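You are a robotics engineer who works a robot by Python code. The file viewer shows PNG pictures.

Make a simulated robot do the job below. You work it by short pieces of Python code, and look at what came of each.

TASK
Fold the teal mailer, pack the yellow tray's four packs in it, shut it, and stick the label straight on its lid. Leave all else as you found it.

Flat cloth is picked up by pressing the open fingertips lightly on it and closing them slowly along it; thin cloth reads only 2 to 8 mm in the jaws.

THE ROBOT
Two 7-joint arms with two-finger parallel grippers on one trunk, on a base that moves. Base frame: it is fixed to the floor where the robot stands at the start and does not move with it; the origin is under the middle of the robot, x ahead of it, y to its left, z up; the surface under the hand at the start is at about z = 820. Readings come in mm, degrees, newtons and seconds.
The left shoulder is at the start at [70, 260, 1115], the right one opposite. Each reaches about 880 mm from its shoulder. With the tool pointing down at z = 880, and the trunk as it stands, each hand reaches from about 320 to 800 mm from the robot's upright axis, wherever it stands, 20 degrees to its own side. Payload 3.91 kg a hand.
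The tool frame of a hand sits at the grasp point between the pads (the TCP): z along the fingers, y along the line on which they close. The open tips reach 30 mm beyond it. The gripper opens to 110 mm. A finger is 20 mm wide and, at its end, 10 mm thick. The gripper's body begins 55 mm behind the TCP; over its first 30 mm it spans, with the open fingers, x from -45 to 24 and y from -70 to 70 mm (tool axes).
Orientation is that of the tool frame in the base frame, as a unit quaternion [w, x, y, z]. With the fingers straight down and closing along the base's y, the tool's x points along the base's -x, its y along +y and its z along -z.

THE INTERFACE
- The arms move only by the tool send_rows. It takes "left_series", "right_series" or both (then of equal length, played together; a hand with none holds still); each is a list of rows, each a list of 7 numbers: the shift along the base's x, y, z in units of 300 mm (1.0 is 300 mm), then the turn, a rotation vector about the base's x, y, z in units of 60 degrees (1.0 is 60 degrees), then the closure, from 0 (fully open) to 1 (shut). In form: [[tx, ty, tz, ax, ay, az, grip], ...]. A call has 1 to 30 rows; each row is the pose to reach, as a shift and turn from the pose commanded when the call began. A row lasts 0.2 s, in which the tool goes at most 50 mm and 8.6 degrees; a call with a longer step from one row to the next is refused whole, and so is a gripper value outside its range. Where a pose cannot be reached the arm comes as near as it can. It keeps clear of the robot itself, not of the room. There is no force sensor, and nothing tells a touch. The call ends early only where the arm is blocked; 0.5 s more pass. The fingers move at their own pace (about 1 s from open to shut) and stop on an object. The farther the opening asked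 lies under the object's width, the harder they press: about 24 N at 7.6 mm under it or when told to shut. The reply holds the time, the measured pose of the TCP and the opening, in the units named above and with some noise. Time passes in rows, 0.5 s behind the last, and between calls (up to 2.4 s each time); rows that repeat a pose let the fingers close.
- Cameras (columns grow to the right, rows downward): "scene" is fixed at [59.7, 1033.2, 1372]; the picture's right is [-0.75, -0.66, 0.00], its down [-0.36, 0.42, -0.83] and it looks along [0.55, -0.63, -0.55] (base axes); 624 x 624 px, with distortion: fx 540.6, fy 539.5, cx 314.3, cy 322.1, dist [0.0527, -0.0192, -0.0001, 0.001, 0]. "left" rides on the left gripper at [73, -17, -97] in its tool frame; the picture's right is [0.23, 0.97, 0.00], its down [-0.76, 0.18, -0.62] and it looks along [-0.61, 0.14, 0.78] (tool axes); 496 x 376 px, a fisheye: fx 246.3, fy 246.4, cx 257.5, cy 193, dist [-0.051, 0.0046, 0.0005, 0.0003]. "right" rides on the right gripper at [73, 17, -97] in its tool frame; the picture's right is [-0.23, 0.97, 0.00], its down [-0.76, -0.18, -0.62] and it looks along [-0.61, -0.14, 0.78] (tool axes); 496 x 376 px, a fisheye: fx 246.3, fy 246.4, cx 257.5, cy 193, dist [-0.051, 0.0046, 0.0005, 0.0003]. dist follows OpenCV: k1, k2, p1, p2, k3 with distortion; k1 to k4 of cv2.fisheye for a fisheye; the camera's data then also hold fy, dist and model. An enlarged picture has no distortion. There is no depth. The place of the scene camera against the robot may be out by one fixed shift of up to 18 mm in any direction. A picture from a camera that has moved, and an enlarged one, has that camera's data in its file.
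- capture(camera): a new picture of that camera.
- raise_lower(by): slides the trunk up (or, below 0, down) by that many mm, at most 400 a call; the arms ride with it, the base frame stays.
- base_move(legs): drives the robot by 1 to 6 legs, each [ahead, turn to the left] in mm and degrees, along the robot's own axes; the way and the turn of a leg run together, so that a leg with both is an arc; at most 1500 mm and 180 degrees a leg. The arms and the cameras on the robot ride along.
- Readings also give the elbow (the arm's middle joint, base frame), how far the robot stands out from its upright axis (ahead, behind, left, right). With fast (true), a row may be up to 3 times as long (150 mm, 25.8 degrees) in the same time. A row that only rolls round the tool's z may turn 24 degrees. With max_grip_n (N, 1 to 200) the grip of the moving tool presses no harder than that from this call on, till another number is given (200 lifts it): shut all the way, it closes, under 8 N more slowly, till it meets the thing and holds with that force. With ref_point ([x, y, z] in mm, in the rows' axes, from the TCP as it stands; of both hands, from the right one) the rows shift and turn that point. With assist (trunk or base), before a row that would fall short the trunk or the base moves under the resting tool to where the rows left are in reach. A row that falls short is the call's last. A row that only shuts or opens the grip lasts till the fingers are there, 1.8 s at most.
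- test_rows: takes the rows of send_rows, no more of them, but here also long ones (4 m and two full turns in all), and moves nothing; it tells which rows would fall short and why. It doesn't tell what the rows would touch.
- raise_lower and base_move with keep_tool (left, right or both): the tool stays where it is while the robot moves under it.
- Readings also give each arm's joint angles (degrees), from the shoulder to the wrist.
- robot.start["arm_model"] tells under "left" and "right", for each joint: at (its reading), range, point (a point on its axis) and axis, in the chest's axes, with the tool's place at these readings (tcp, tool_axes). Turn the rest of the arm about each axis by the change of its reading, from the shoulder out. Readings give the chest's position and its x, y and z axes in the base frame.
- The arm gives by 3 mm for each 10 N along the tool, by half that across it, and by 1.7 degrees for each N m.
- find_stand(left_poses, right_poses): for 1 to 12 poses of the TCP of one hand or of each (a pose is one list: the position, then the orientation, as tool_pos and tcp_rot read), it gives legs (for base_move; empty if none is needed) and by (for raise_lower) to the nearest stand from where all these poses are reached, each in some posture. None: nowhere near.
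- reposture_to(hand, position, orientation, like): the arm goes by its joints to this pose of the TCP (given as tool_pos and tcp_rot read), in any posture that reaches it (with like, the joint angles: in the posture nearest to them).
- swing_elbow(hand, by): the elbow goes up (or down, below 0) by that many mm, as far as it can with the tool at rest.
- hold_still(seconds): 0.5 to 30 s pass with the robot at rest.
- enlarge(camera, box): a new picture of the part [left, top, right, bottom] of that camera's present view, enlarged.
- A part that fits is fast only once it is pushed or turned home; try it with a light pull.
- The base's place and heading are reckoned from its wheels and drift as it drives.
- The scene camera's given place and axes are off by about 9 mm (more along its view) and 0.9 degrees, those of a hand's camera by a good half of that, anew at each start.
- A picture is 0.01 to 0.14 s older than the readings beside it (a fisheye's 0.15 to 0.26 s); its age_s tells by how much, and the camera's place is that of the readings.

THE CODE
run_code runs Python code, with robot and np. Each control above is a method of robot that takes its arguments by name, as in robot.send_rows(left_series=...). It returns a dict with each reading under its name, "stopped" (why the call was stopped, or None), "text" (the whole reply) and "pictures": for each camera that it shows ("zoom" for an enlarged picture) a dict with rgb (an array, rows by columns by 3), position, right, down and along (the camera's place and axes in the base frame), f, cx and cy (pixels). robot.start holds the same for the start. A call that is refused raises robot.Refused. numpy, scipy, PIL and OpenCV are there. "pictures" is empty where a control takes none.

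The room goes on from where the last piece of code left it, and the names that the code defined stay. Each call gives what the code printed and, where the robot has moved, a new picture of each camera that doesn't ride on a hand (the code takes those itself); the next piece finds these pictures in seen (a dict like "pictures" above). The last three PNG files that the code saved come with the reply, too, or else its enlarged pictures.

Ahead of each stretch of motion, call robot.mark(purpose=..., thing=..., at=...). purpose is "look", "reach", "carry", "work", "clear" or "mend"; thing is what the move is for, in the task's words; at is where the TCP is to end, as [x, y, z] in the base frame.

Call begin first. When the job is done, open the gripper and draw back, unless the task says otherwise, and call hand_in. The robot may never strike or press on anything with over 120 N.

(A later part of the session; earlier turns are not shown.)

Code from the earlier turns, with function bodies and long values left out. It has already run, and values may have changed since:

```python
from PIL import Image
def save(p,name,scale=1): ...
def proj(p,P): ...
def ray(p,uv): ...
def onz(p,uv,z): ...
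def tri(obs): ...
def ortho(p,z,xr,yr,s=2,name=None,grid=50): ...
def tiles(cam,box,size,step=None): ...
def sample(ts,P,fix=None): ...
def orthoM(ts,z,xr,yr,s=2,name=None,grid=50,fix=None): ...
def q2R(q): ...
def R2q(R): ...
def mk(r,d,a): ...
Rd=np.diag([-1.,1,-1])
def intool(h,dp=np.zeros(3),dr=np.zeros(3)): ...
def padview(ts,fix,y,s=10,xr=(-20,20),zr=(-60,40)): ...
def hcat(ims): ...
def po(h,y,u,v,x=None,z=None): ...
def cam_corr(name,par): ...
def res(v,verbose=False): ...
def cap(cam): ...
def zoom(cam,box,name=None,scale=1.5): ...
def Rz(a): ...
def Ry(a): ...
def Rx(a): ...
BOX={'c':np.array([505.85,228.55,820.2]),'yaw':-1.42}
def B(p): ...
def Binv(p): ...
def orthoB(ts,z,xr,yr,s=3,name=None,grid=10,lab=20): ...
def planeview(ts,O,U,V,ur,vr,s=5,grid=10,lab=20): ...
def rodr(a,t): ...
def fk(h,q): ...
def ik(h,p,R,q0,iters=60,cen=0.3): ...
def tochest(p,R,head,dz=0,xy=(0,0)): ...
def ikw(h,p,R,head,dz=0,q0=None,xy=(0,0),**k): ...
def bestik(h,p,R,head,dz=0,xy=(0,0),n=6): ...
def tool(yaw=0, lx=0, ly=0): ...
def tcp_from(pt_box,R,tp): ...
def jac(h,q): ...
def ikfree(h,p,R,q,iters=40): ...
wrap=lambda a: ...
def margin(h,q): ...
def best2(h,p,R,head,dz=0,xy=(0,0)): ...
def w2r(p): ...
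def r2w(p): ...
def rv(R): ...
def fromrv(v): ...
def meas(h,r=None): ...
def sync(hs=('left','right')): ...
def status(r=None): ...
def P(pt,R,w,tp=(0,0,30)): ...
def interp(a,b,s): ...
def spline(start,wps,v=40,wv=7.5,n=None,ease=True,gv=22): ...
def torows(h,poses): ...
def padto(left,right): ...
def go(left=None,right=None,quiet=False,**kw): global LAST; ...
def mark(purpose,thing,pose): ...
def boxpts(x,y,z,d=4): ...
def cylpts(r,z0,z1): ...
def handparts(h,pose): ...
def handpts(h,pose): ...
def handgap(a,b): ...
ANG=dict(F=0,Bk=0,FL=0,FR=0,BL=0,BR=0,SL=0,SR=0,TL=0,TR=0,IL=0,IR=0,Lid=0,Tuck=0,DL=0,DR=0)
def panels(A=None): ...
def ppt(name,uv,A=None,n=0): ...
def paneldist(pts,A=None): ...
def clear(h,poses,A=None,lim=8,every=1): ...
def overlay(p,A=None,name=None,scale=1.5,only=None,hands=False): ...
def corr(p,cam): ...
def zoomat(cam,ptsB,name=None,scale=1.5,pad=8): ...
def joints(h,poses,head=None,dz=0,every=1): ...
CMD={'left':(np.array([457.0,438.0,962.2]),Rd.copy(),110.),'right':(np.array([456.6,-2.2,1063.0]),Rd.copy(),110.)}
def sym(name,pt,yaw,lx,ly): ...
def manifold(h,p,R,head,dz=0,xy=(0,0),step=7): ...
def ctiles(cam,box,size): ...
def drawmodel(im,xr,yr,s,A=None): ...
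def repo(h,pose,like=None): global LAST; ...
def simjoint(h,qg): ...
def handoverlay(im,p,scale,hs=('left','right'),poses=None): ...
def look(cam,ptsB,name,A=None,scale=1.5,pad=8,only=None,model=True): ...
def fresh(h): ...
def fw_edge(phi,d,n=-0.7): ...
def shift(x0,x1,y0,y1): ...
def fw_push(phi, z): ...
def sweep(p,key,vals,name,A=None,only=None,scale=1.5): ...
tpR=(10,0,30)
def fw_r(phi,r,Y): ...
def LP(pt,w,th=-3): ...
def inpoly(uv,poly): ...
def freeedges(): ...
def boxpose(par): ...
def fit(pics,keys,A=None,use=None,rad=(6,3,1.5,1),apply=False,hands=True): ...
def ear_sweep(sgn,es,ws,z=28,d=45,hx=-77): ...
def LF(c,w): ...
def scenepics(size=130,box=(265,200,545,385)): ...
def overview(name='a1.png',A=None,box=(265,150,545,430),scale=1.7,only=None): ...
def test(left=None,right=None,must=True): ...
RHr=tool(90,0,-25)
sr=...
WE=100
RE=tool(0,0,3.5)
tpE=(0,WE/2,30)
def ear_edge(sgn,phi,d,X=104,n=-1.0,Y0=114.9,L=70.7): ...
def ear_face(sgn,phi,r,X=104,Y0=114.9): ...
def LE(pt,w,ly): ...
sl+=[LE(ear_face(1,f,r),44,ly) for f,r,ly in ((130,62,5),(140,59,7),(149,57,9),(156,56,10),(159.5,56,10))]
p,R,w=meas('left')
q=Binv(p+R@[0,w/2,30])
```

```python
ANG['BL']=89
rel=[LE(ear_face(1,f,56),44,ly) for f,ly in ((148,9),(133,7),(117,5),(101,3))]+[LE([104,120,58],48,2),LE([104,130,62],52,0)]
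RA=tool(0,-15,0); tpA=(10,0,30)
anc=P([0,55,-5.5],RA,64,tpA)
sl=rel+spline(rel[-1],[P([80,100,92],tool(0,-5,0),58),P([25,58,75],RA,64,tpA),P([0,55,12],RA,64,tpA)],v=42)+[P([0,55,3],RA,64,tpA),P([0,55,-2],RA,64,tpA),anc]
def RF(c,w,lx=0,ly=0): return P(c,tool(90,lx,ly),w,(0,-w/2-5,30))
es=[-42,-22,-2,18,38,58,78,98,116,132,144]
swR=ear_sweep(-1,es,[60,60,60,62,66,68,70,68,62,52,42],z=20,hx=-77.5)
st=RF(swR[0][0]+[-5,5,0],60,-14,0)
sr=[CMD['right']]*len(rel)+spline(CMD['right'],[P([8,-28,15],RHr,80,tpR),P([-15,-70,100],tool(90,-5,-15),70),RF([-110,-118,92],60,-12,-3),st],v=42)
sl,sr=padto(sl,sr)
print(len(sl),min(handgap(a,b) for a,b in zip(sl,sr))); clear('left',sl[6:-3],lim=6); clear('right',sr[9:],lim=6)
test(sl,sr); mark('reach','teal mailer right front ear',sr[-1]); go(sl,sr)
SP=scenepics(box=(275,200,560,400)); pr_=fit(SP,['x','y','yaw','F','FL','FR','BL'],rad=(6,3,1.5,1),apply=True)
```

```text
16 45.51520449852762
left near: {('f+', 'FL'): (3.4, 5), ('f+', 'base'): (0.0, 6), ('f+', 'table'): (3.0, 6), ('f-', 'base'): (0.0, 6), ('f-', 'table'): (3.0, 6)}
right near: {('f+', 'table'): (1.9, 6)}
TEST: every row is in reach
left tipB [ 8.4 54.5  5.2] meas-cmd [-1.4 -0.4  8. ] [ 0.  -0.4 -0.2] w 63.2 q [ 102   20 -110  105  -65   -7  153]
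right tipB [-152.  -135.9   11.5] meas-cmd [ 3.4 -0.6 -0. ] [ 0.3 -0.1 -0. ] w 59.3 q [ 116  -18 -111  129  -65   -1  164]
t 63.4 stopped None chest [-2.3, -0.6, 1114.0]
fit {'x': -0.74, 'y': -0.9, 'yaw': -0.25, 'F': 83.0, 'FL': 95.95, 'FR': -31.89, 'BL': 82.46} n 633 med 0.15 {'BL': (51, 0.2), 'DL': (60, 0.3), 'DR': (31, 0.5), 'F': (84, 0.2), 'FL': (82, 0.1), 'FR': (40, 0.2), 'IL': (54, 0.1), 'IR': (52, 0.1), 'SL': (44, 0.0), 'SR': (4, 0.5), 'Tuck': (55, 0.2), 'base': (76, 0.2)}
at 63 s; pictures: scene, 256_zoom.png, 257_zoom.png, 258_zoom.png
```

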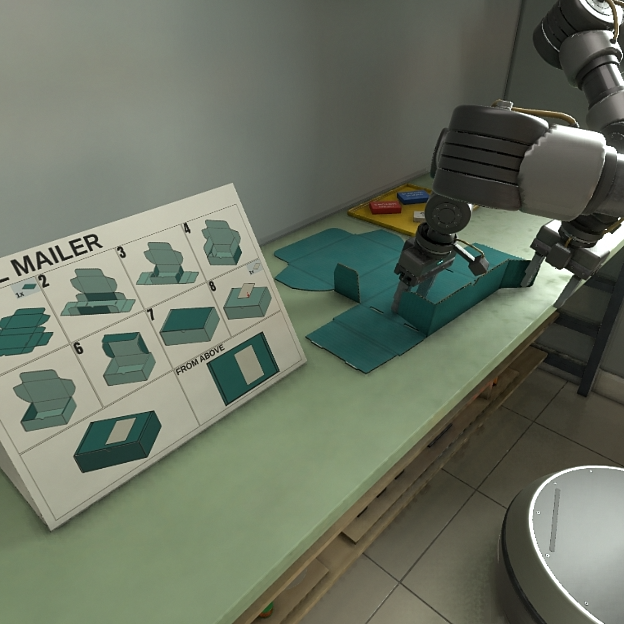

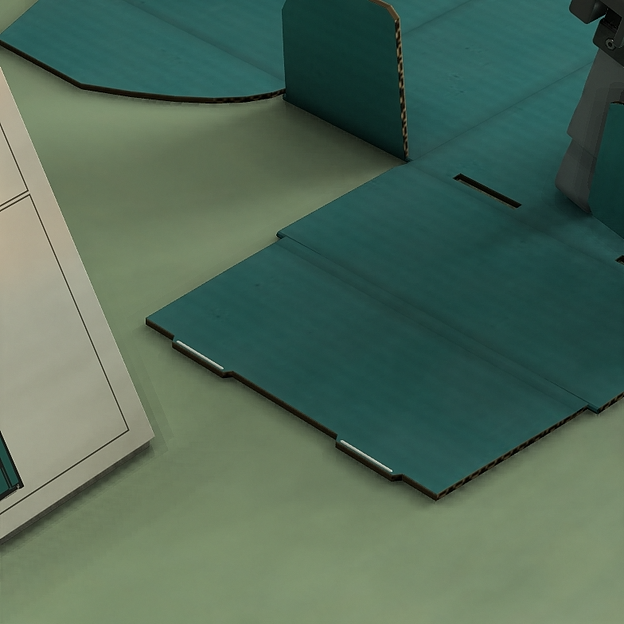

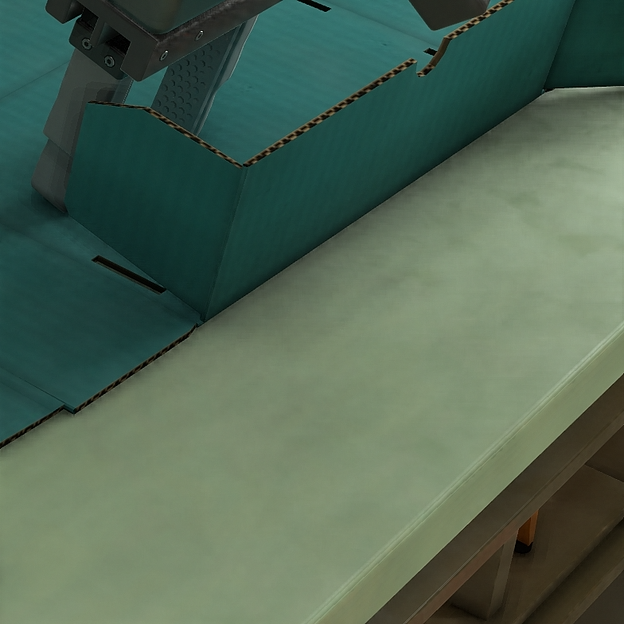

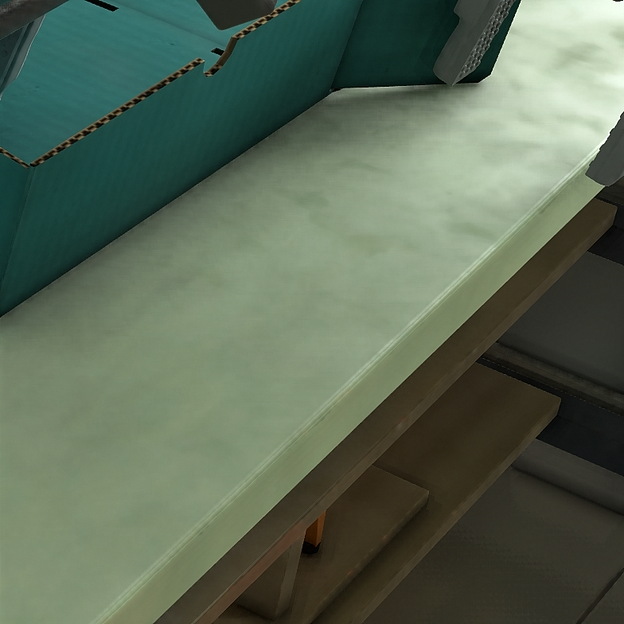

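```python
def nopic(): Image.new('RGB',(8,8)).save('none.png')
es=[-40,-22,-2,18,38,58,78,98,116,132,144]; ws=[48,36,26,24,32,46,60,68,64,54,44]
lxs=[-14,-14,-14,-14,-12,-9,-7,-7,-7,-7,-7]; lys=[0,0,0,-1,-4,-7,-8,-8,-6,-3,-1]
swR=ear_sweep(-1,es,ws,z=21,hx=-77.8)
sr=[RF(c,w,lx,ly) for (c,w),lx,ly in zip(swR,lxs,lys)]
Rend=tool(90,-7,0)
def RN(w): return P([-79.5,-72,18],Rend,w,(0,w/2,30))   # near pad's tip on the wall's outer face
sr+=[RN(32),RN(24),RN(22)]
clear('right',sr,[{'FR':e,'F':84} for e in es+[152,159,160]],lim=6); print(min(handgap(CMD['left'],b) for b in sr))
test(right=sr); mark('work','teal mailer right front ear',sr[-1]); go(right=sr)
z=zoomat('right',[[-80,-120,72],[-80,-40,72],[-40,-40,70],[-75,-115,0]]); sweep(z,'FR',[150,160,170],'a1.png',only=['FR','F'],scale=1.4)
```

```text
right near: {('f+', 'table'): (5.8, 0), ('f-', 'FR'): (-1.5, 10), ('f+', 'F'): (1.3, 13)}
24.733707972482442
TEST: every row is in reach
left tipB [ 9.2 55.5  5.2] meas-cmd [-1.2 -0.3  8. ] [-0.1 -0.5 -0.1] w 63.2 q [ 102   20 -110  105  -65   -7  153]
right tipB [-67.6 -71.1  19.7] meas-cmd [1.  0.8 0.4] [0.3 0.  0.2] w 22.3 q [ 113  -10 -114  106  -62   10  135]
t 66.4 stopped None chest [-0.4, -0.2, 1113.9]
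at 66 s; pictures: scene, a1.png
```

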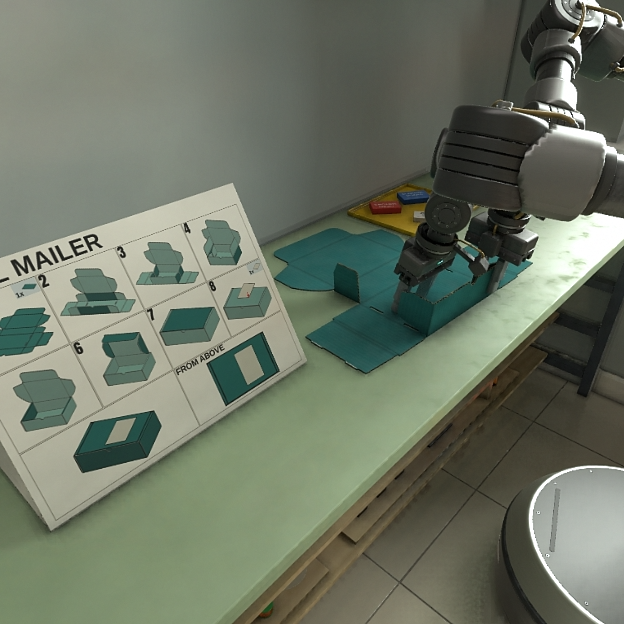

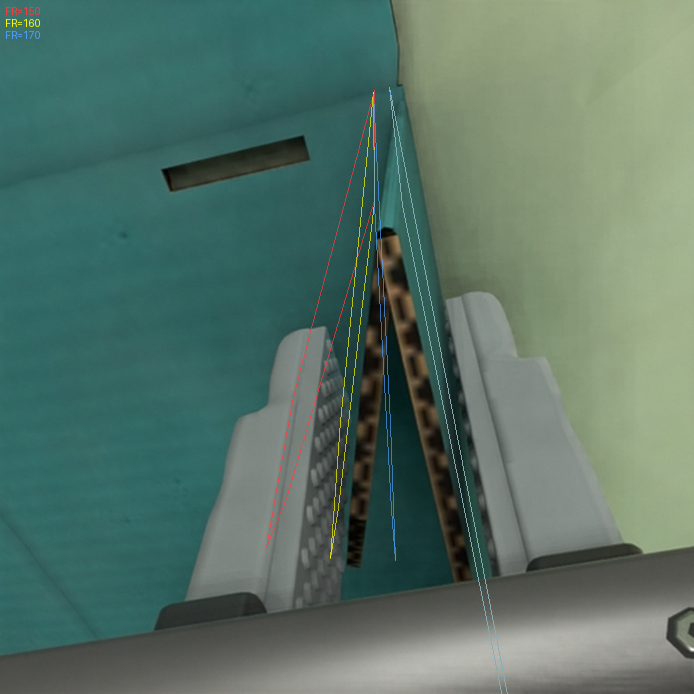

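```python
swR=ear_sweep(-1,[148,132,116,100],[40,54,62,64],z=22,hx=-79,d=43)
rel=[RF(c,w,-7,ly) for (c,w),ly in zip(swR,[-1,-3,-5,-6])]
def RE_(pt,w,ly=-3.5): return P(pt,tool(180,0,ly),w,(0,w/2,30))
sr=rel+spline(rel[-1],[RF([-36,-130,80],64,-5,-5),P([20,-150,95],tool(130,0,-4),80),RE_([100,-195,30],100),RE_([104,-192,8],100)],v=42,wv=8.3)
clear('right',sr[5:],{'FR':88},lim=6); print(len(sr),min(handgap(CMD['left'],b) for b in sr))
test(right=sr); mark('reach','teal mailer right back ear',sr[-1]); go(right=sr)
ANG['FR']=88
SP=scenepics(box=(275,200,560,400)); pr_=fit(SP,['x','y','yaw','F','FL','FR','BL'],rad=(6,3,1.5,1),apply=True)
z=look('right',[[70,-186,0],[140,-186,0],[104,-90,0],[104,-210,0]],'a1.png',scale=1.4,only=['BR','SR','Bk'])
```

```text
right near: {}
19 38.78066272337998
TEST: every row is in reach
left tipB [ 9.2 55.5  5.2] meas-cmd [-1.2 -0.3  8. ] [-0.1 -0.5 -0.1] w 63.2 q [ 102   20 -110  105  -65   -7  153]
right tipB [ 101.9 -140.    10.5] meas-cmd [-2.1  2.2 -0.6] [-0.2  0.   0.2] w 100.1 q [ 112    8 -129   90  -51   21   14]
t 70.9 stopped None chest [-1.1, -1.1, 1114.6]
fit {'x': 0.31, 'y': 0.21, 'yaw': 0.07, 'F': 79.02, 'FL': 95.9, 'FR': 82.38, 'BL': 82.35} n 678 med 0.12 {'BL': (43, 0.1), 'DL': (61, 0.3), 'DR': (31, 0.5), 'F': (86, 0.1), 'FL': (78, 0.2), 'FR': (27, 0.1), 'IL': (53, 0.2), 'IR': (72, 0.1), 'SL': (44, 0.0), 'SR': (52, 0.0), 'Tuck': (55, 0.1), 'base': (76, 0.2)}
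at 71 s; pictures: scene, a1.png
```

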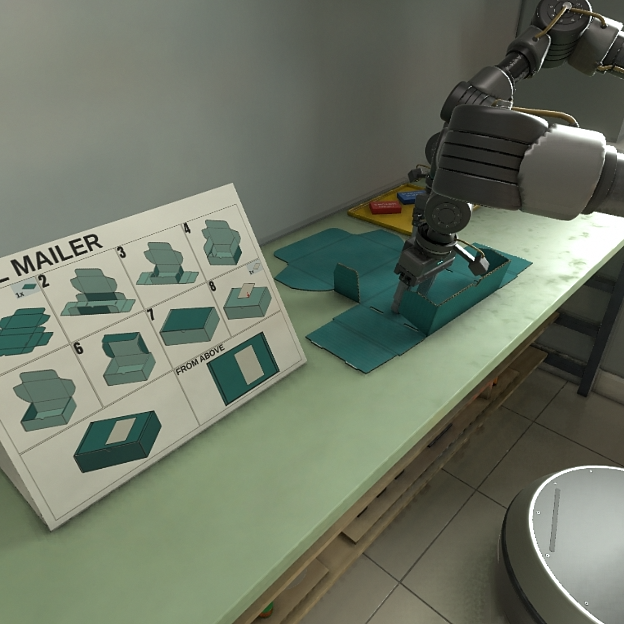

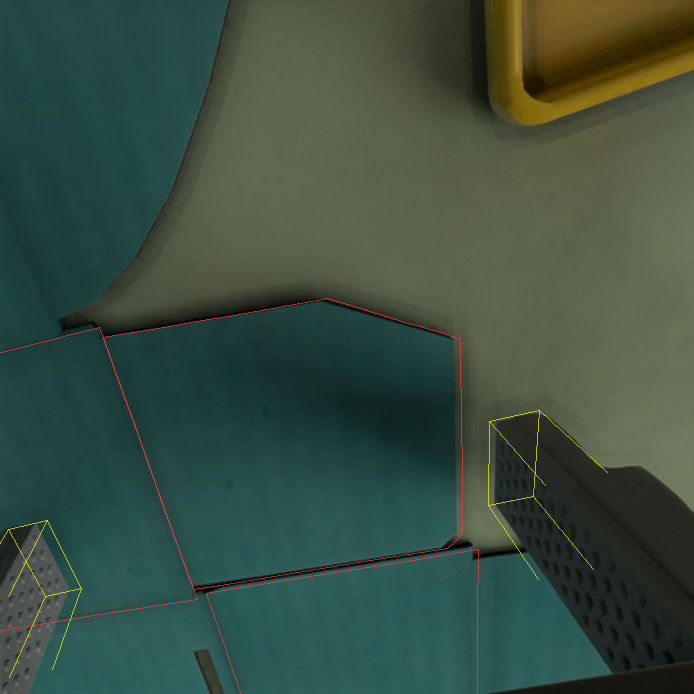

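```python
p1,R1=fresh('right'); p2,R2,_=meas('right'); CMD['right']=((p1+p2)/2,CMD['right'][1],100.)
sr=[RE_([104,-190,2],100),RE_([104,-188.5,-1.2],100),RE_([104,-185.5,-1.2],100),RE_([104,-182.2,-1.2],100)]
mark('reach','teal mailer right back ear',sr[-1]); go(right=sr)
p,R,w=meas('right'); print(Binv(p+R@[0,w/2,30]),Binv(p+R@[0,w/2+10,30]))
dv=(Rz(BOX['yaw']).T@(p-CMD['right'][0]))
if dv[1]<-1.3 and Binv(p+R@[0,w/2,30])[2]<1.3:
    sr=[RE_(ear_edge(-1,f,d),100) for f,d in ((1,3.5),(5,3.8),(10,4.0),(16,4.2),(24,4.5))]
    mark('work','teal mailer right back ear',sr[-1]); go(right=sr)
z=look('right',[[70,-186,0],[140,-186,0],[104,-110,0],[104,-200,30]],'a1.png',scale=1.2,only=['BR'],A={'BR':23})
```

```text
left tipB [ 8.9 55.3  5.2] meas-cmd [-1.2 -0.3  8. ] [-0.1 -0.5 -0.1] w 63.2 q [ 102   20 -110  105  -65   -7  153]
right tipB [ 106.7 -136.1    2.8] meas-cmd [ 2.8 -3.6  1. ] [-0.4  0.1 -0.2] w 100.9 q [ 109    7 -126   86  -54   20   12]
t 72.0 stopped None chest [-1.5, -0.0, 1115.5]
[ 106.51 -186.48    0.12] [ 106.48 -196.46   -0.42]
left tipB [ 9.  55.3  5.2] meas-cmd [-1.1 -0.3  8. ] [-0.1 -0.5 -0.1] w 63.2 q [ 102   20 -110  105  -65   -7  153]
right tipB [ 106.7 -129.5   33.2] meas-cmd [ 2.8 -3.4  2.7] [-0.4  0.1 -0.1] w 100.9 q [ 112    7 -125   86  -56   23   12]
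t 73.4 stopped None chest [-1.4, -0.3, 1115.5]
at 73 s; pictures: scene, a1.png
```

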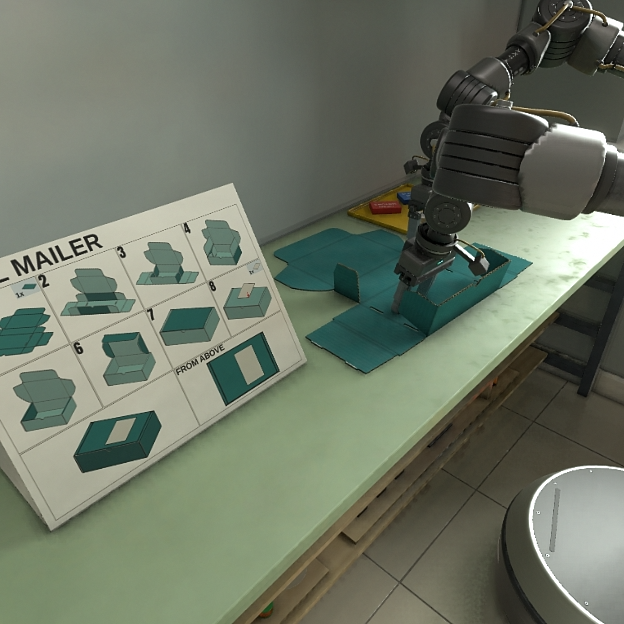

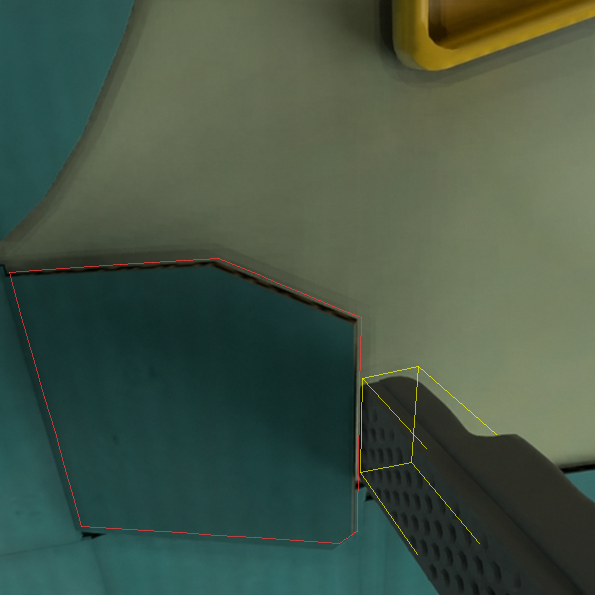

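```python
sr=[RE_(ear_edge(-1,f,d),w) for f,d,w in ((32,4.6,100),(41,4.8,100),(50,5,100),(60,5,98),(70,5,88),(80,5,75),(90,5,62),(100,5,50),(110,5.5,44),(120,6.5,44))]
sr+=[RE_(ear_face(-1,f,r),44,-ly) for f,r,ly in ((131,62,5),(141,59,7),(151,57,9),(159,56,9),(165,56,9),(166,56,9))]
print([round(handgap(CMD['left'],b)) for b in sr])
test(right=sr); mark('work','teal mailer right back ear',sr[-1]); go(right=sr)
p,R,w=meas('right'); q=Binv(p+R@[0,w/2,30]); print(q,180-np.degrees(np.arctan2(q[2]-1.5-1.5,114.9+q[1])))
z=look('right',[[70,-116,0],[140,-116,0],[104,-40,0],[104,-100,30]],'a1.png',scale=1.0,only=['BR'],A={'BR':165})
```

```text
[100, 96, 90, 85, 85, 86, 83, 80, 74, 67, 61, 58, 56, 53, 50, 50]
TEST: every row is in reach
left tipB [ 9.  55.3  5.2] meas-cmd [-1.1 -0.3  8. ] [-0.1 -0.5 -0.1] w 63.2 q [ 102   20 -110  105  -65   -7  153]
right tipB [106.3 -42.6  20.8] meas-cmd [ 2.3 -3.3  0.8] [-0.2  0.1  0.1] w 43.9 q [ 107   -1 -123   73  -53   24   11]
t 77.4 stopped None chest [-1.4, 0.1, 1115.5]
[106.33 -64.27  17.38] 164.14107645225488
at 77 s; pictures: scene, a1.png
```

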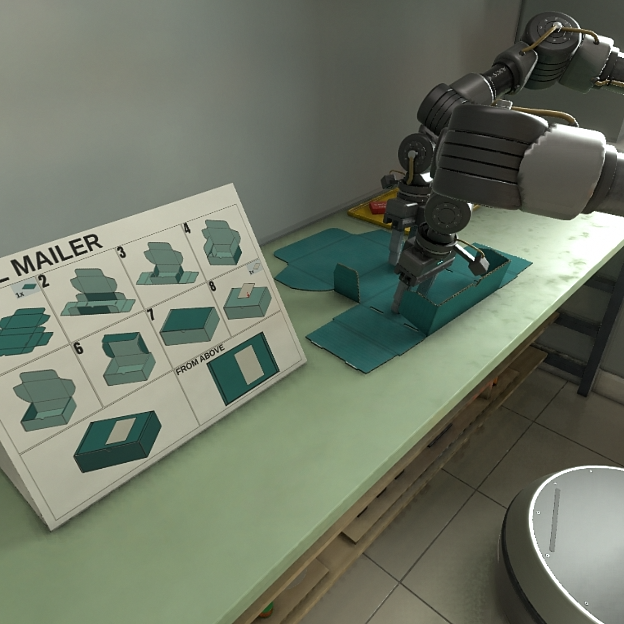

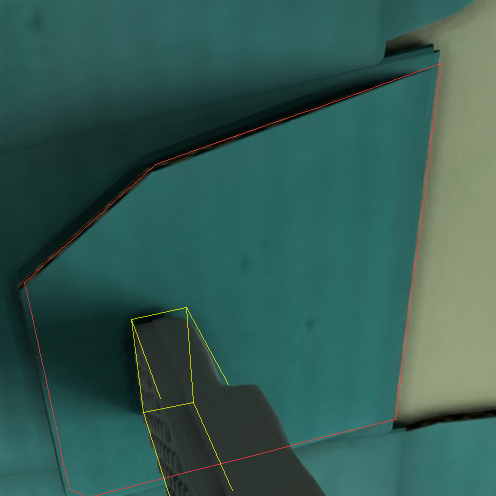

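```python
ANG['BR']=86
rel=[RE_(ear_face(-1,f,56),44,-ly) for f,ly in ((152,8),(136,6),(119,4),(102,2))]+[RE_([104,-122,58],44,0),RE_([108,-134,58],40,0)]
RP=tool(180,0,0); tpP=(-10,0,30)
sr=rel+spline(rel[-1],[P([135,-118,58],RP,36),P([163,-118,50],RP,26),P([152,-117.5,39],RP,0,tpP)],v=25,gv=14)
clear('right',sr[5:],lim=6)
test(right=sr); mark('reach','teal mailer back wall',sr[-1]); go(right=sr)
SP=scenepics(box=(275,200,560,400)); pr_=fit(SP,['x','y','yaw','BR'],rad=(6,3,1.5,1),apply=True)
z=look('right',[[70,-116,0],[160,-116,30],[104,-90,70],[104,-140,70]],'a1.png',scale=1.2,only=['BR'])
```

```text
right near: {}
TEST: every row is in reach
left tipB [ 9.  55.3  5.2] meas-cmd [-1.1 -0.3  8. ] [-0.1 -0.5 -0.1] w 63.2 q [ 102   20 -110  105  -65   -7  153]
right tipB [ 164.  -120.5   38.2] meas-cmd [ 2.  -3.1 -0.8] [ 0.1  0.  -0.1] w 0.1 q [ 109    0 -130   66  -60   33   -1]
t 80.2 stopped None chest [-1.4, 0.1, 1115.5]
fit {'x': 0.05, 'y': -0.0, 'yaw': 0.02, 'BR': 86.0} n 676 med 0.12 {'BL': (43, 0.1), 'DL': (61, 0.3), 'DR': (27, 0.5), 'F': (86, 0.2), 'FL': (79, 0.2), 'FR': (27, 0.1), 'IL': (53, 0.1), 'IR': (72, 0.1), 'SL': (44, 0.0), 'SR': (52, 0.1), 'Tuck': (55, 0.1), 'base': (77, 0.2)}
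at 80 s; pictures: scene, a1.png
```

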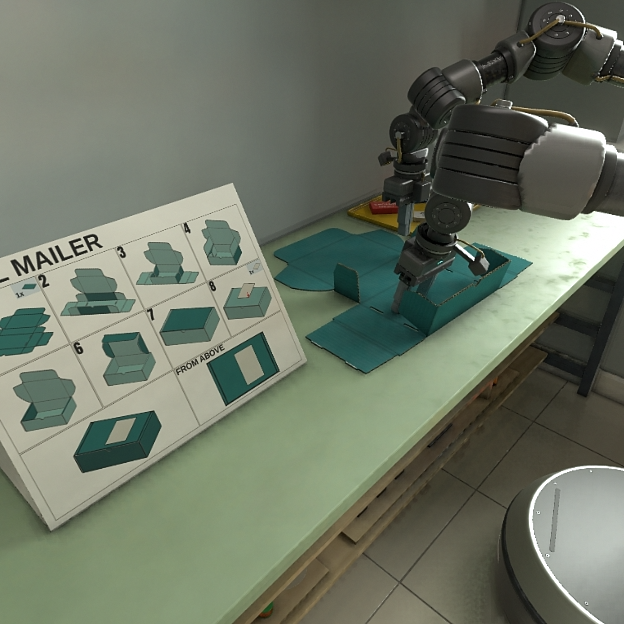

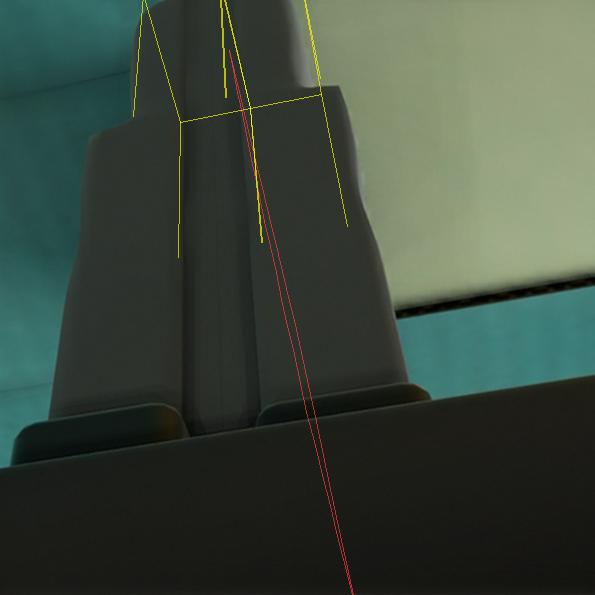

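```python
z=zoomat('left',[[75,-116,0],[160,-116,30],[104,-116,75]]); sweep(z,'BR',[78,86,94],'a1.png',scale=1.2)
fit([z],['BR'],use=['BR'])
pm,_,_=meas('right'); CMD['right']=(CMD['right'][0]+0.8*(pm-CMD['right'][0])*[1,1,0],CMD['right'][1],0.)
def bw(phi,v,push=0.0):
    q=ppt('BR',(69-3*v/46-push,v),{'Bk':phi}); return P(q,tool(180,-0.42*phi,0),0,tpP)
phs=[0,3,8,14,21,29,37,45,53,61,69,76,82,87,90,91.5]
srB=[bw(f,37+5*f/90,np.interp(f,[0,3,80,91.5],[-2,0.5,1,4])) for f in phs]
clear('right',srB,[{'Bk':f} for f in phs],lim=25); clear('left',[meas('left')]*len(phs),[{'Bk':f} for f in phs],lim=15)
print([round(handgap(CMD['left'],b)) for b in srB]); test(right=srB)
```

```text
fit {'BR': 85.0} n 24 med 0.15 {'BR': (24, 0.1)}
right near: {('f+', 'BR'): (-1.5, 1), ('f-', 'BR'): (-1.5, 1), ('f+', 'DR'): (24.6, 15), ('f-', 'Lid'): (24.5, 15), ('f-', 'DR'): (24.5, 15), ('f-', 'Bk'): (24.7, 15), ('f+', 'Bk'): (24.9, 15)}
left near: {('f+', 'base'): (-0.6, 0), ('f+', 'FL'): (4.1, 0), ('f+', 'table'): (2.4, 0), ('f-', 'base'): (-0.4, 15), ('f-', 'table'): (2.6, 15), ('body', 'FL'): (7.0, 0)}
[131, 127, 122, 117, 110, 102, 92, 81, 72, 64, 59, 58, 58, 57, 57, 57]
TEST: every row is in reach
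at 80 s; pictures: scene, a1.png
```

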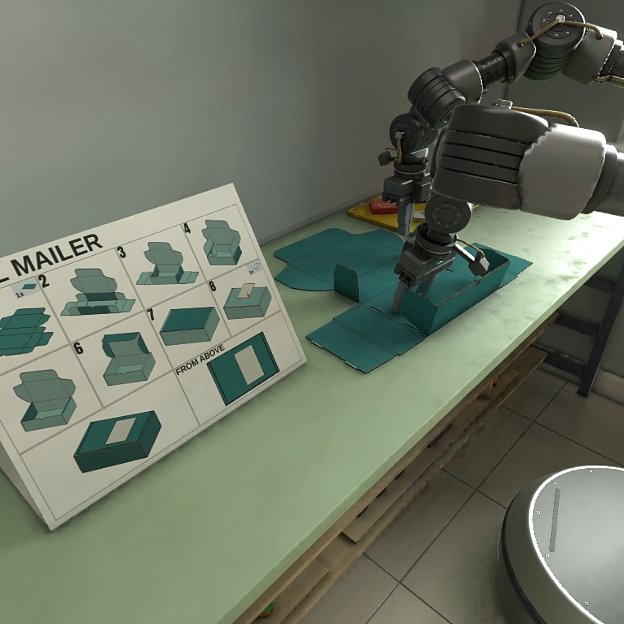

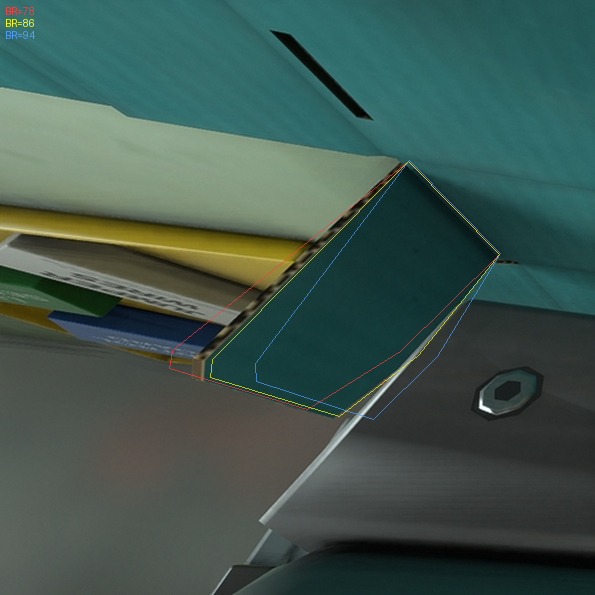

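```python
ANG['BR']=85
srB=[bw(f,37+5*f/90,np.interp(f,[0,3,80,91.5],[-2,0.5,1,4])) for f in phs]
pL,RL_,wL=CMD['left']
mark('work','teal mailer back wall',srB[7]); go([(pL+[0,0,-2],RL_,wL)],srB[:8])
SP=scenepics(box=(265,160,560,400),size=150); pr_=fit(SP,['x','y','yaw','Bk','Lid','BL'],A={'Bk':42},rad=(12,6,3,1.5,1))
overview(A={k:pr_[k] for k in ('Bk','Lid','BL')},box=(255,120,555,420),scale=1.3);
```

```text
left tipB [ 8.1 54.9  5.2] meas-cmd [-1.9 -0.8 10. ] [ 0.1 -0.3 -0.8] w 63.2 q [ 102   20 -110  105  -64   -7  152]
right tipB [ 104.8 -118.9   85.5] meas-cmd [ 1.2 -0.7  6.3] [ 0.3 -1.3 -0.2] w 0.1 q [ 119    2 -122   97  -65    7   24]
t 82.3 stopped None chest [-2.0, -0.2, 1115.6]
fit {'x': -1.38, 'y': -0.54, 'yaw': -0.72, 'Bk': 26.32, 'Lid': 30.34, 'BL': 82.17} n 694 med 0.12 {'BL': (63, 0.1), 'DL': (7, 0.5), 'DR': (3, 0.1), 'F': (104, 0.1), 'FL': (101, 0.1), 'FR': (40, 0.1), 'IL': (43, 0.1), 'IR': (148, 0.2), 'SL': (49, 0.1), 'SR': (56, 0.1), 'base': (80, 0.2)}
at 82 s; pictures: scene, a1.png
```

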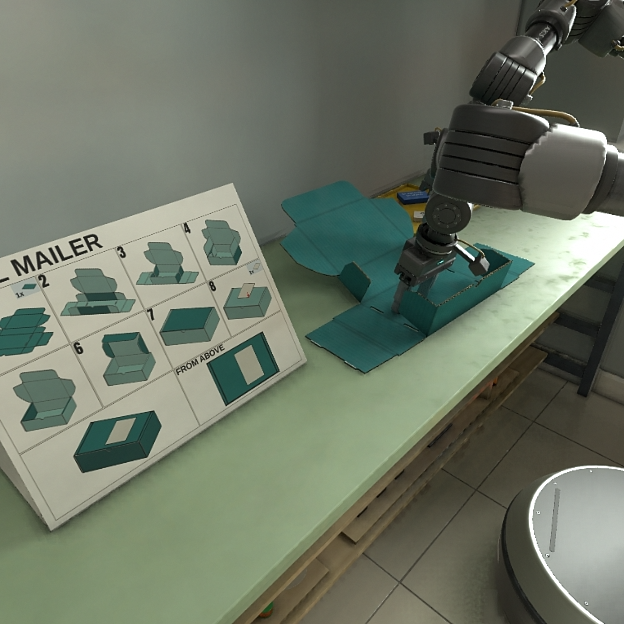

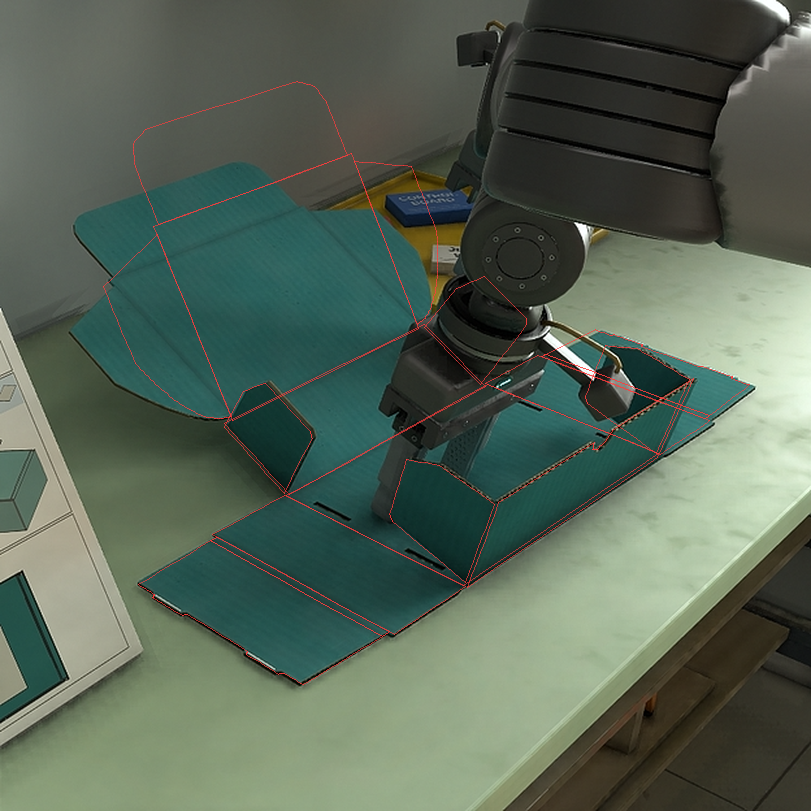

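```python
pr_=fit(SP,['x','y','yaw','Bk','Lid','BL'],A={'Bk':26.3,'Lid':0,'x':-1.4,'yaw':-0.7},rad=(6,3,1.5,1),apply=True)
p,R,w=meas('right'); q=Binv(p+R@tpP); (O,U,V,N),_=panels()['BR']; print('tip in ear frame',q,(q-O)@U,(q-O)@V,(q-O)@N)
z=look('left',[[60,-116,0],[150,-116,30],[90,-116,110]],'a1.png',scale=1.4,only=['BR'])
z=look('right',[[70,-116,80],[150,-116,30],[104,-90,70],[104,-140,70]],'a2.png',scale=1.2,only=['BR'])
```

```text
fit {'x': -1.37, 'y': -0.52, 'yaw': -0.72, 'Bk': 26.6, 'Lid': -0.46, 'BL': 82.05} n 852 med 0.13 {'BL': (62, 0.1), 'DL': (60, 0.2), 'DR': (52, 0.2), 'F': (104, 0.1), 'FL': (99, 0.1), 'FR': (40, 0.1), 'IL': (43, 0.1), 'IR': (148, 0.2), 'SL': (49, 0.1), 'SR': (56, 0.1), 'Tuck': (59, 0.1), 'base': (80, 0.2)}
tip in ear frame [  98.3  -117.09   82.09] 56.91131710414935 61.59133301612035 3.1895953669523736
at 82 s; pictures: a1.png, a2.png
```

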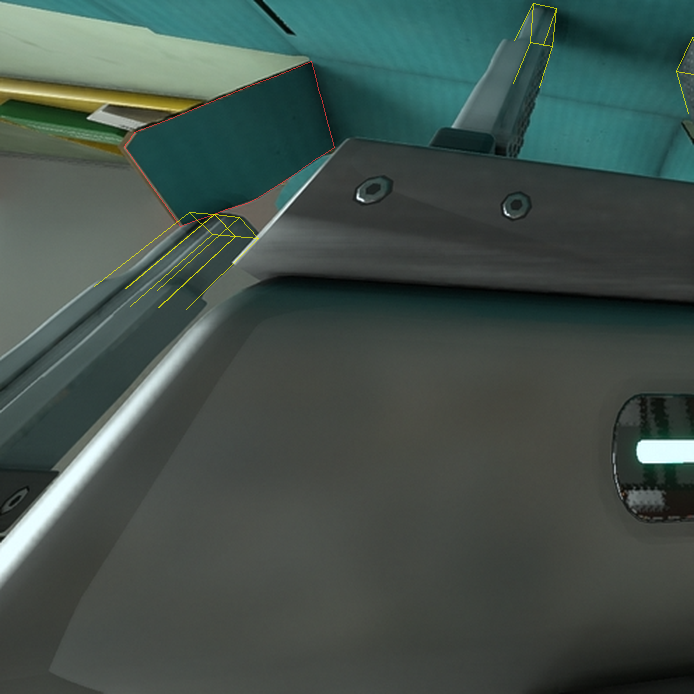

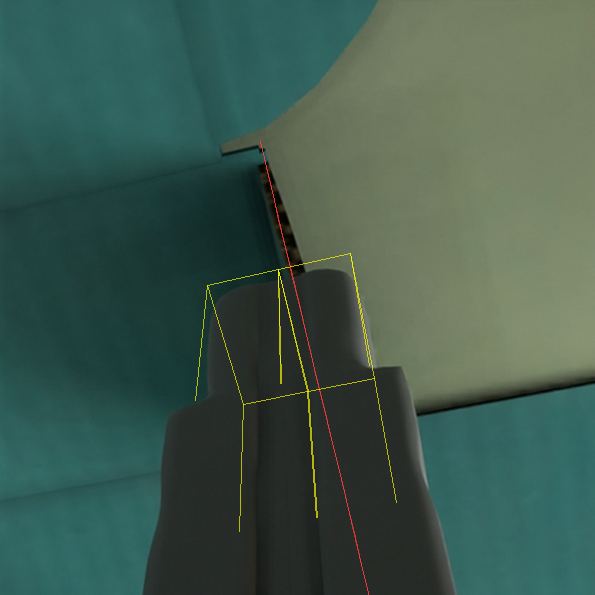

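```python
pc,Rc,_=CMD['right']; qc=Binv(pc+Rc@tpP); (O,U,V,N),_=panels()['BR']; uv0=np.array([(qc-O)@U,(qc-O)@V]); print(uv0,np.linalg.norm(uv0))
def bw2(phi,extra):
    uv=uv0*(1-extra/np.linalg.norm(uv0)); q=ppt('BR',uv,{'Bk':phi}); q[1]=qc[1]-1
    return P(q,tool(180,-np.interp(phi,[26,90],[19,40]),0),0,tpP)
phs=[28,33,40,48,56,63]
sr=[bw2(f,e) for f,e in zip(phs,[1.5,2.2,2.4,2.4,2.4,2.4])]
full=sr+[bw2(f,2.4) for f in (70,77,84,91)]
clear('right',full,[{'Bk':f} for f in phs+[70,77,84,91]],lim=25); print([round(handgap(CMD['left'],b)) for b in full]); test(right=full)
mark('work','teal mailer back wall',sr[-1]); go(right=sr)
SP=scenepics(box=(265,130,560,400),size=160); pr_=fit(SP,['x','y','yaw','Bk','Lid'],A={'Bk':60},rad=(15,8,4,1.5,1),apply=True)
p,R,w=meas('right'); q=Binv(p+R@tpP); (O,U,V,N),_=panels()['BR']; print('tip in ear frame',q,(q-O)@U,(q-O)@V,(q-O)@N); nopic()
```

```text
[52.41 56.73] 77.23172612063246
right near: {('f+', 'BR'): (-1.5, 1), ('f-', 'BR'): (-0.8, 9), ('f+', 'FR'): (16.2, 9), ('f-', 'FR'): (17.0, 9), ('body', 'FR'): (21.2, 9)}
[80, 75, 68, 62, 59, 58, 58, 57, 57, 57]
TEST: every row is in reach
left tipB [10.  55.5  5.4] meas-cmd [-0.9 -0.8 10.2] [ 0.1 -0.6 -0.8] w 63.2 q [ 102   20 -110  105  -64   -7  152]
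right tipB [  55.3 -118.8   83.4] meas-cmd [-2.7 -1.4  6.4] [ 0.3 -0.6  0.2] w 0.1 q [ 121   -6 -120  111  -72   -4   45]
t 84.0 stopped None chest [-3.9, -0.3, 1116.4]
fit {'x': 0.06, 'y': 0.02, 'yaw': -0.0, 'Bk': 65.79, 'Lid': -0.8} n 563 med 0.16 {'BL': (42, 0.2), 'BR': (6, 0.4), 'DL': (56, 0.2), 'DR': (25, 0.2), 'F': (34, 0.2), 'FL': (40, 0.1), 'FR': (27, 0.1), 'IL': (48, 0.1), 'IR': (92, 0.1), 'SL': (40, 0.1), 'SR': (28, 0.1), 'Tuck': (66, 0.3), 'base': (59, 0.2)}
tip in ear frame [  46.78 -118.83   78.12] 58.30734611670682 57.285711832038 1.0680836423393028
at 84 s; pictures: scene, none.png
```

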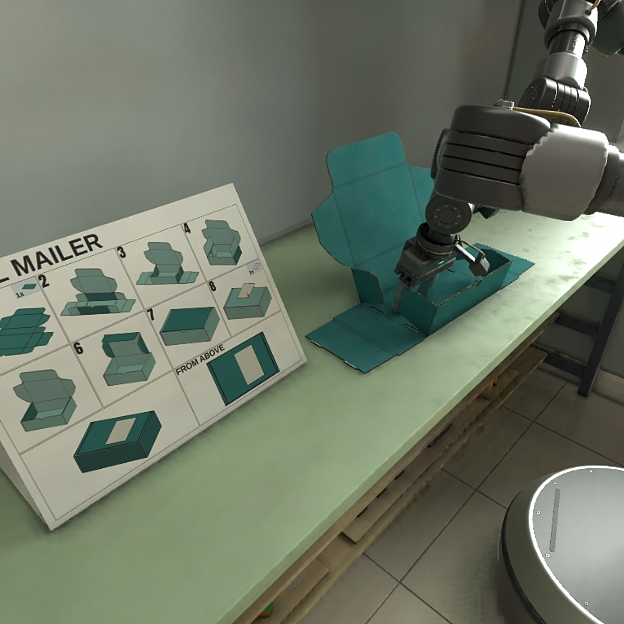

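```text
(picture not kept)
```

```python
sr=[bw2(f,2.4) for f in (68,74,80,85,88,89.5)]
test(right=sr); mark('work','teal mailer back wall',sr[-1]); go(right=sr)
SP=scenepics(box=(280,110,560,400),size=160); pr_=fit(SP,['x','y','yaw','Bk','Lid','BL','DL'],A={'Bk':90},rad=(12,6,3,1.5,1),apply=True)
p,R,w=meas('right'); q=Binv(p+R@tpP); (O,U,V,N),_=panels()['BR']; print('tip in ear frame',q,(q-O)@U,(q-O)@V,(q-O)@N)
overview(box=(265,110,555,400),scale=1.4);
```

```text
TEST: every row is in reach
left tipB [10.2 55.3  5.4] meas-cmd [-0.7 -1.  10.2] [-0.  -0.8 -0.4] w 63.0 q [ 102   20 -110  105  -64   -7  152]
right tipB [  25.8 -116.7   66.3] meas-cmd [-2.6  0.7  7.1] [ 0.3 -0.1  0.4] w 0.1 q [ 122  -17 -124  117  -74  -10   61]
t 85.4 stopped None chest [-4.3, -0.6, 1115.3]
fit {'x': 0.41, 'y': -0.22, 'yaw': 0.21, 'Bk': 92.01, 'Lid': -1.24, 'BL': 82.09, 'DL': -0.31} n 467 med 0.11 {'BL': (24, 0.1), 'BR': (2, 0.8), 'DL': (53, 0.2), 'F': (34, 0.2), 'FL': (46, 0.1), 'FR': (26, 0.1), 'IL': (46, 0.1), 'IR': (79, 0.1), 'SL': (41, 0.1), 'SR': (14, 0.1), 'Tuck': (64, 0.1), 'base': (38, 0.1)}
tip in ear frame [  17.25 -116.51   59.87] 60.36161139488855 55.59577459208251 3.2445021684032733
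at 85 s; pictures: scene, a1.png
```

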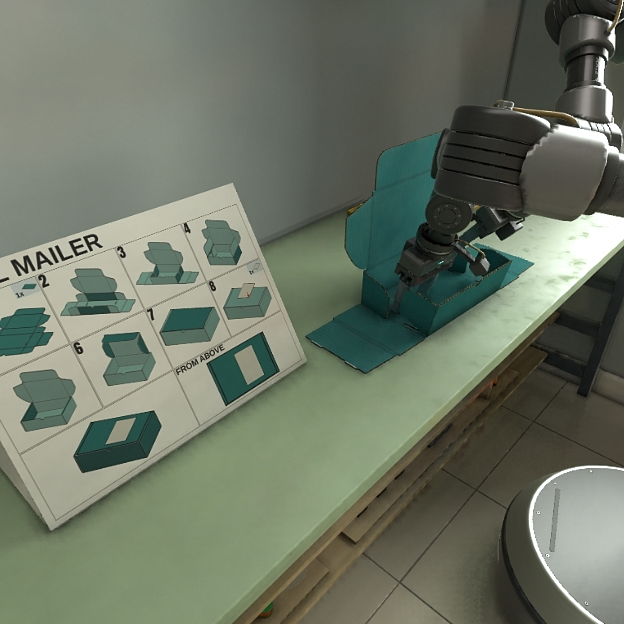

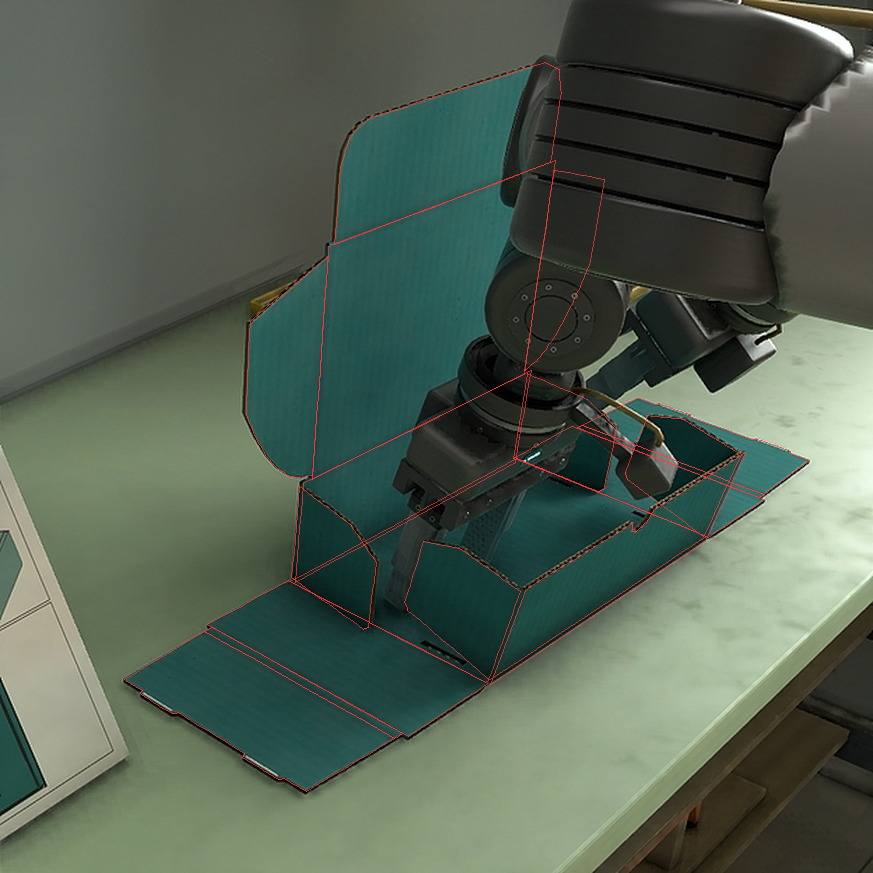

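```python
ANG['BR']=86
RPin=Rz(BOX['yaw'])@Rz(-8)@Ry(-22)@Rd
def LPin(back,w):
    q=ppt('BL',(15,28)); return (B(q)-RPin@[0,0,30+back],RPin,float(w))
pm,Rm,_=meas('left'); up=(CMD['left'][0]+[0,0,22],CMD['left'][1],64.)
sl=spline(CMD['left'],[up,P([14,66,78],tool(-2,-18,0),48),LPin(74,34),LPin(40,32),LPin(0,30)],v=30)
clear('left',sl[2:],lim=8); print(min(handgap(a,CMD['right']) for a in sl),len(sl)); test(sl)
mark('reach','teal mailer left back ear',sl[-1]); go(sl)
z=look('left',[[75,115,0],[0,125,0],[0,125,70],[75,115,70],[30,90,20],[30,150,20]],'a1.png',scale=1.2,only=['BL'])
```

```text
left near: {}
57.12117838148285 9
TEST: every row is in reach
left tipB [ 46.6 117.2  16.3] meas-cmd [-0.2 -1.4  0.8] [-0.3 -0.2  0.2] w 30.0 q [ 102   29 -110  100  -57   -7  130]
right tipB [  26.3 -116.8   64.9] meas-cmd [-1.3  0.5  5.7] [ 0.2 -0.2  0.4] w 0.1 q [ 122  -17 -124  117  -74  -10   61]
t 88.4 stopped None chest [-1.5, -1.6, 1114.3]
at 88 s; pictures: scene, a1.png
```

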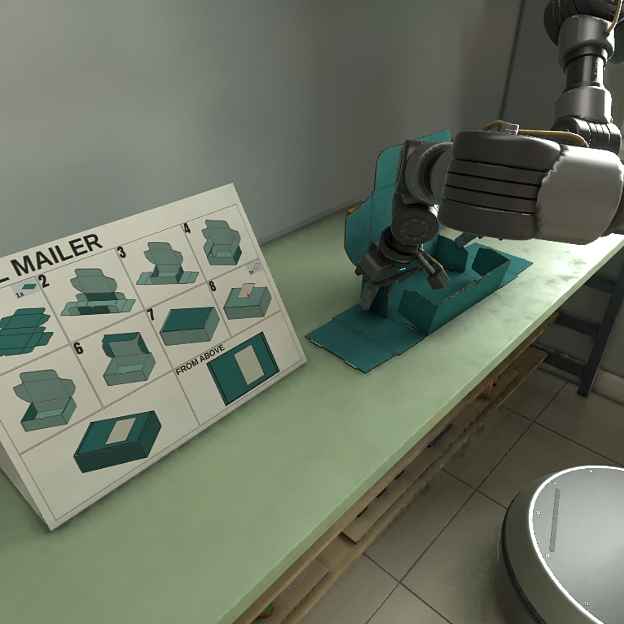

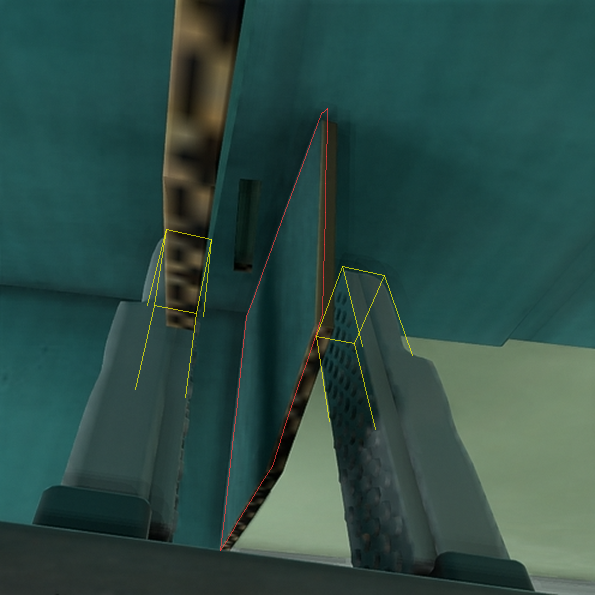

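```python
g=LPin(0,0); g=(g[0]+Rz(BOX['yaw'])@[0,1.2,0],g[1],0.)
mark('work','teal mailer left back ear',g); go([g,g],quiet=True)
g2=(g[0]+[0,0,-7],g[1],0.)
def RS(pt,w,ly=-3.5,lx=0): return P(pt,tool(0,lx,ly),w,(0,-w/2,30))
pc,Rc,_=CMD['right']
sr=spline(CMD['right'],[(pc+Rz(BOX['yaw'])@[-14,0,20],Rc,0.),P([-15,-165,105],tool(222,-28,0),20),P([-25,-205,95],tool(290,-12,-3),60),P([0,-222,45],tool(345,-2,-3.5),95),RS([8,-272,14],100),RS([8,-270,6],100)],v=42,wv=8.4)
sr=[CMD['right']]*2+sr
clear('right',sr[4:],lim=12); print(len(sr),min(handgap(g2,b) for b in sr))
test([interp(g,g2,0.5),g2],sr); mark('reach','teal mailer right side wall',sr[-1]); go([interp(g,g2,0.5),g2],sr)
SP=scenepics(box=(280,110,560,400),size=160); pr_=fit(SP,['x','y','yaw','Bk','Lid','F','FR','BR'],rad=(6,3,1.5,1),apply=True)
z=look('right',[[-70,-264,0],[70,-264,0],[0,-200,0],[0,-290,0]],'a1.png',scale=1.2,only=['IR','SR','TR'])
```

```text
right near: {('f+', 'SR'): (9.1, 21), ('f-', 'IR'): (6.7, 21), ('f-', 'table'): (5.4, 21)}
26 127.27476316689295
TEST: every row is in reach
left tipB [ 46.2 118.5  16.2] meas-cmd [-0.7 -1.5  7.7] [ 0.1 -0.3  0.3] w 2.6 q [ 101   29 -110  100  -57   -7  130]
right tipB [   8.5 -221.7    8.7] meas-cmd [ 0.4 -1.6 -0.4] [-0.1 -0.2  0.2] w 100.0 q [ 113   19 -123  121  -55    5 -150]
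t 95.2 stopped None chest [-2.2, -0.0, 1115.5]
fit {'x': 1.88, 'y': -0.25, 'yaw': 0.2, 'Bk': 91.99, 'Lid': -1.15, 'F': 78.89, 'FR': 81.95, 'BR': 85.45} n 512 med 0.11 {'BL': (11, 0.1), 'BR': (37, 0.1), 'DL': (41, 0.2), 'F': (57, 0.2), 'FL': (50, 0.1), 'FR': (49, 0.1), 'IL': (46, 0.1), 'IR': (68, 0.1), 'SL': (41, 0.1), 'SR': (14, 0.0), 'Tuck': (57, 0.1), 'base': (41, 0.2)}
at 95 s; pictures: scene, a1.png
```

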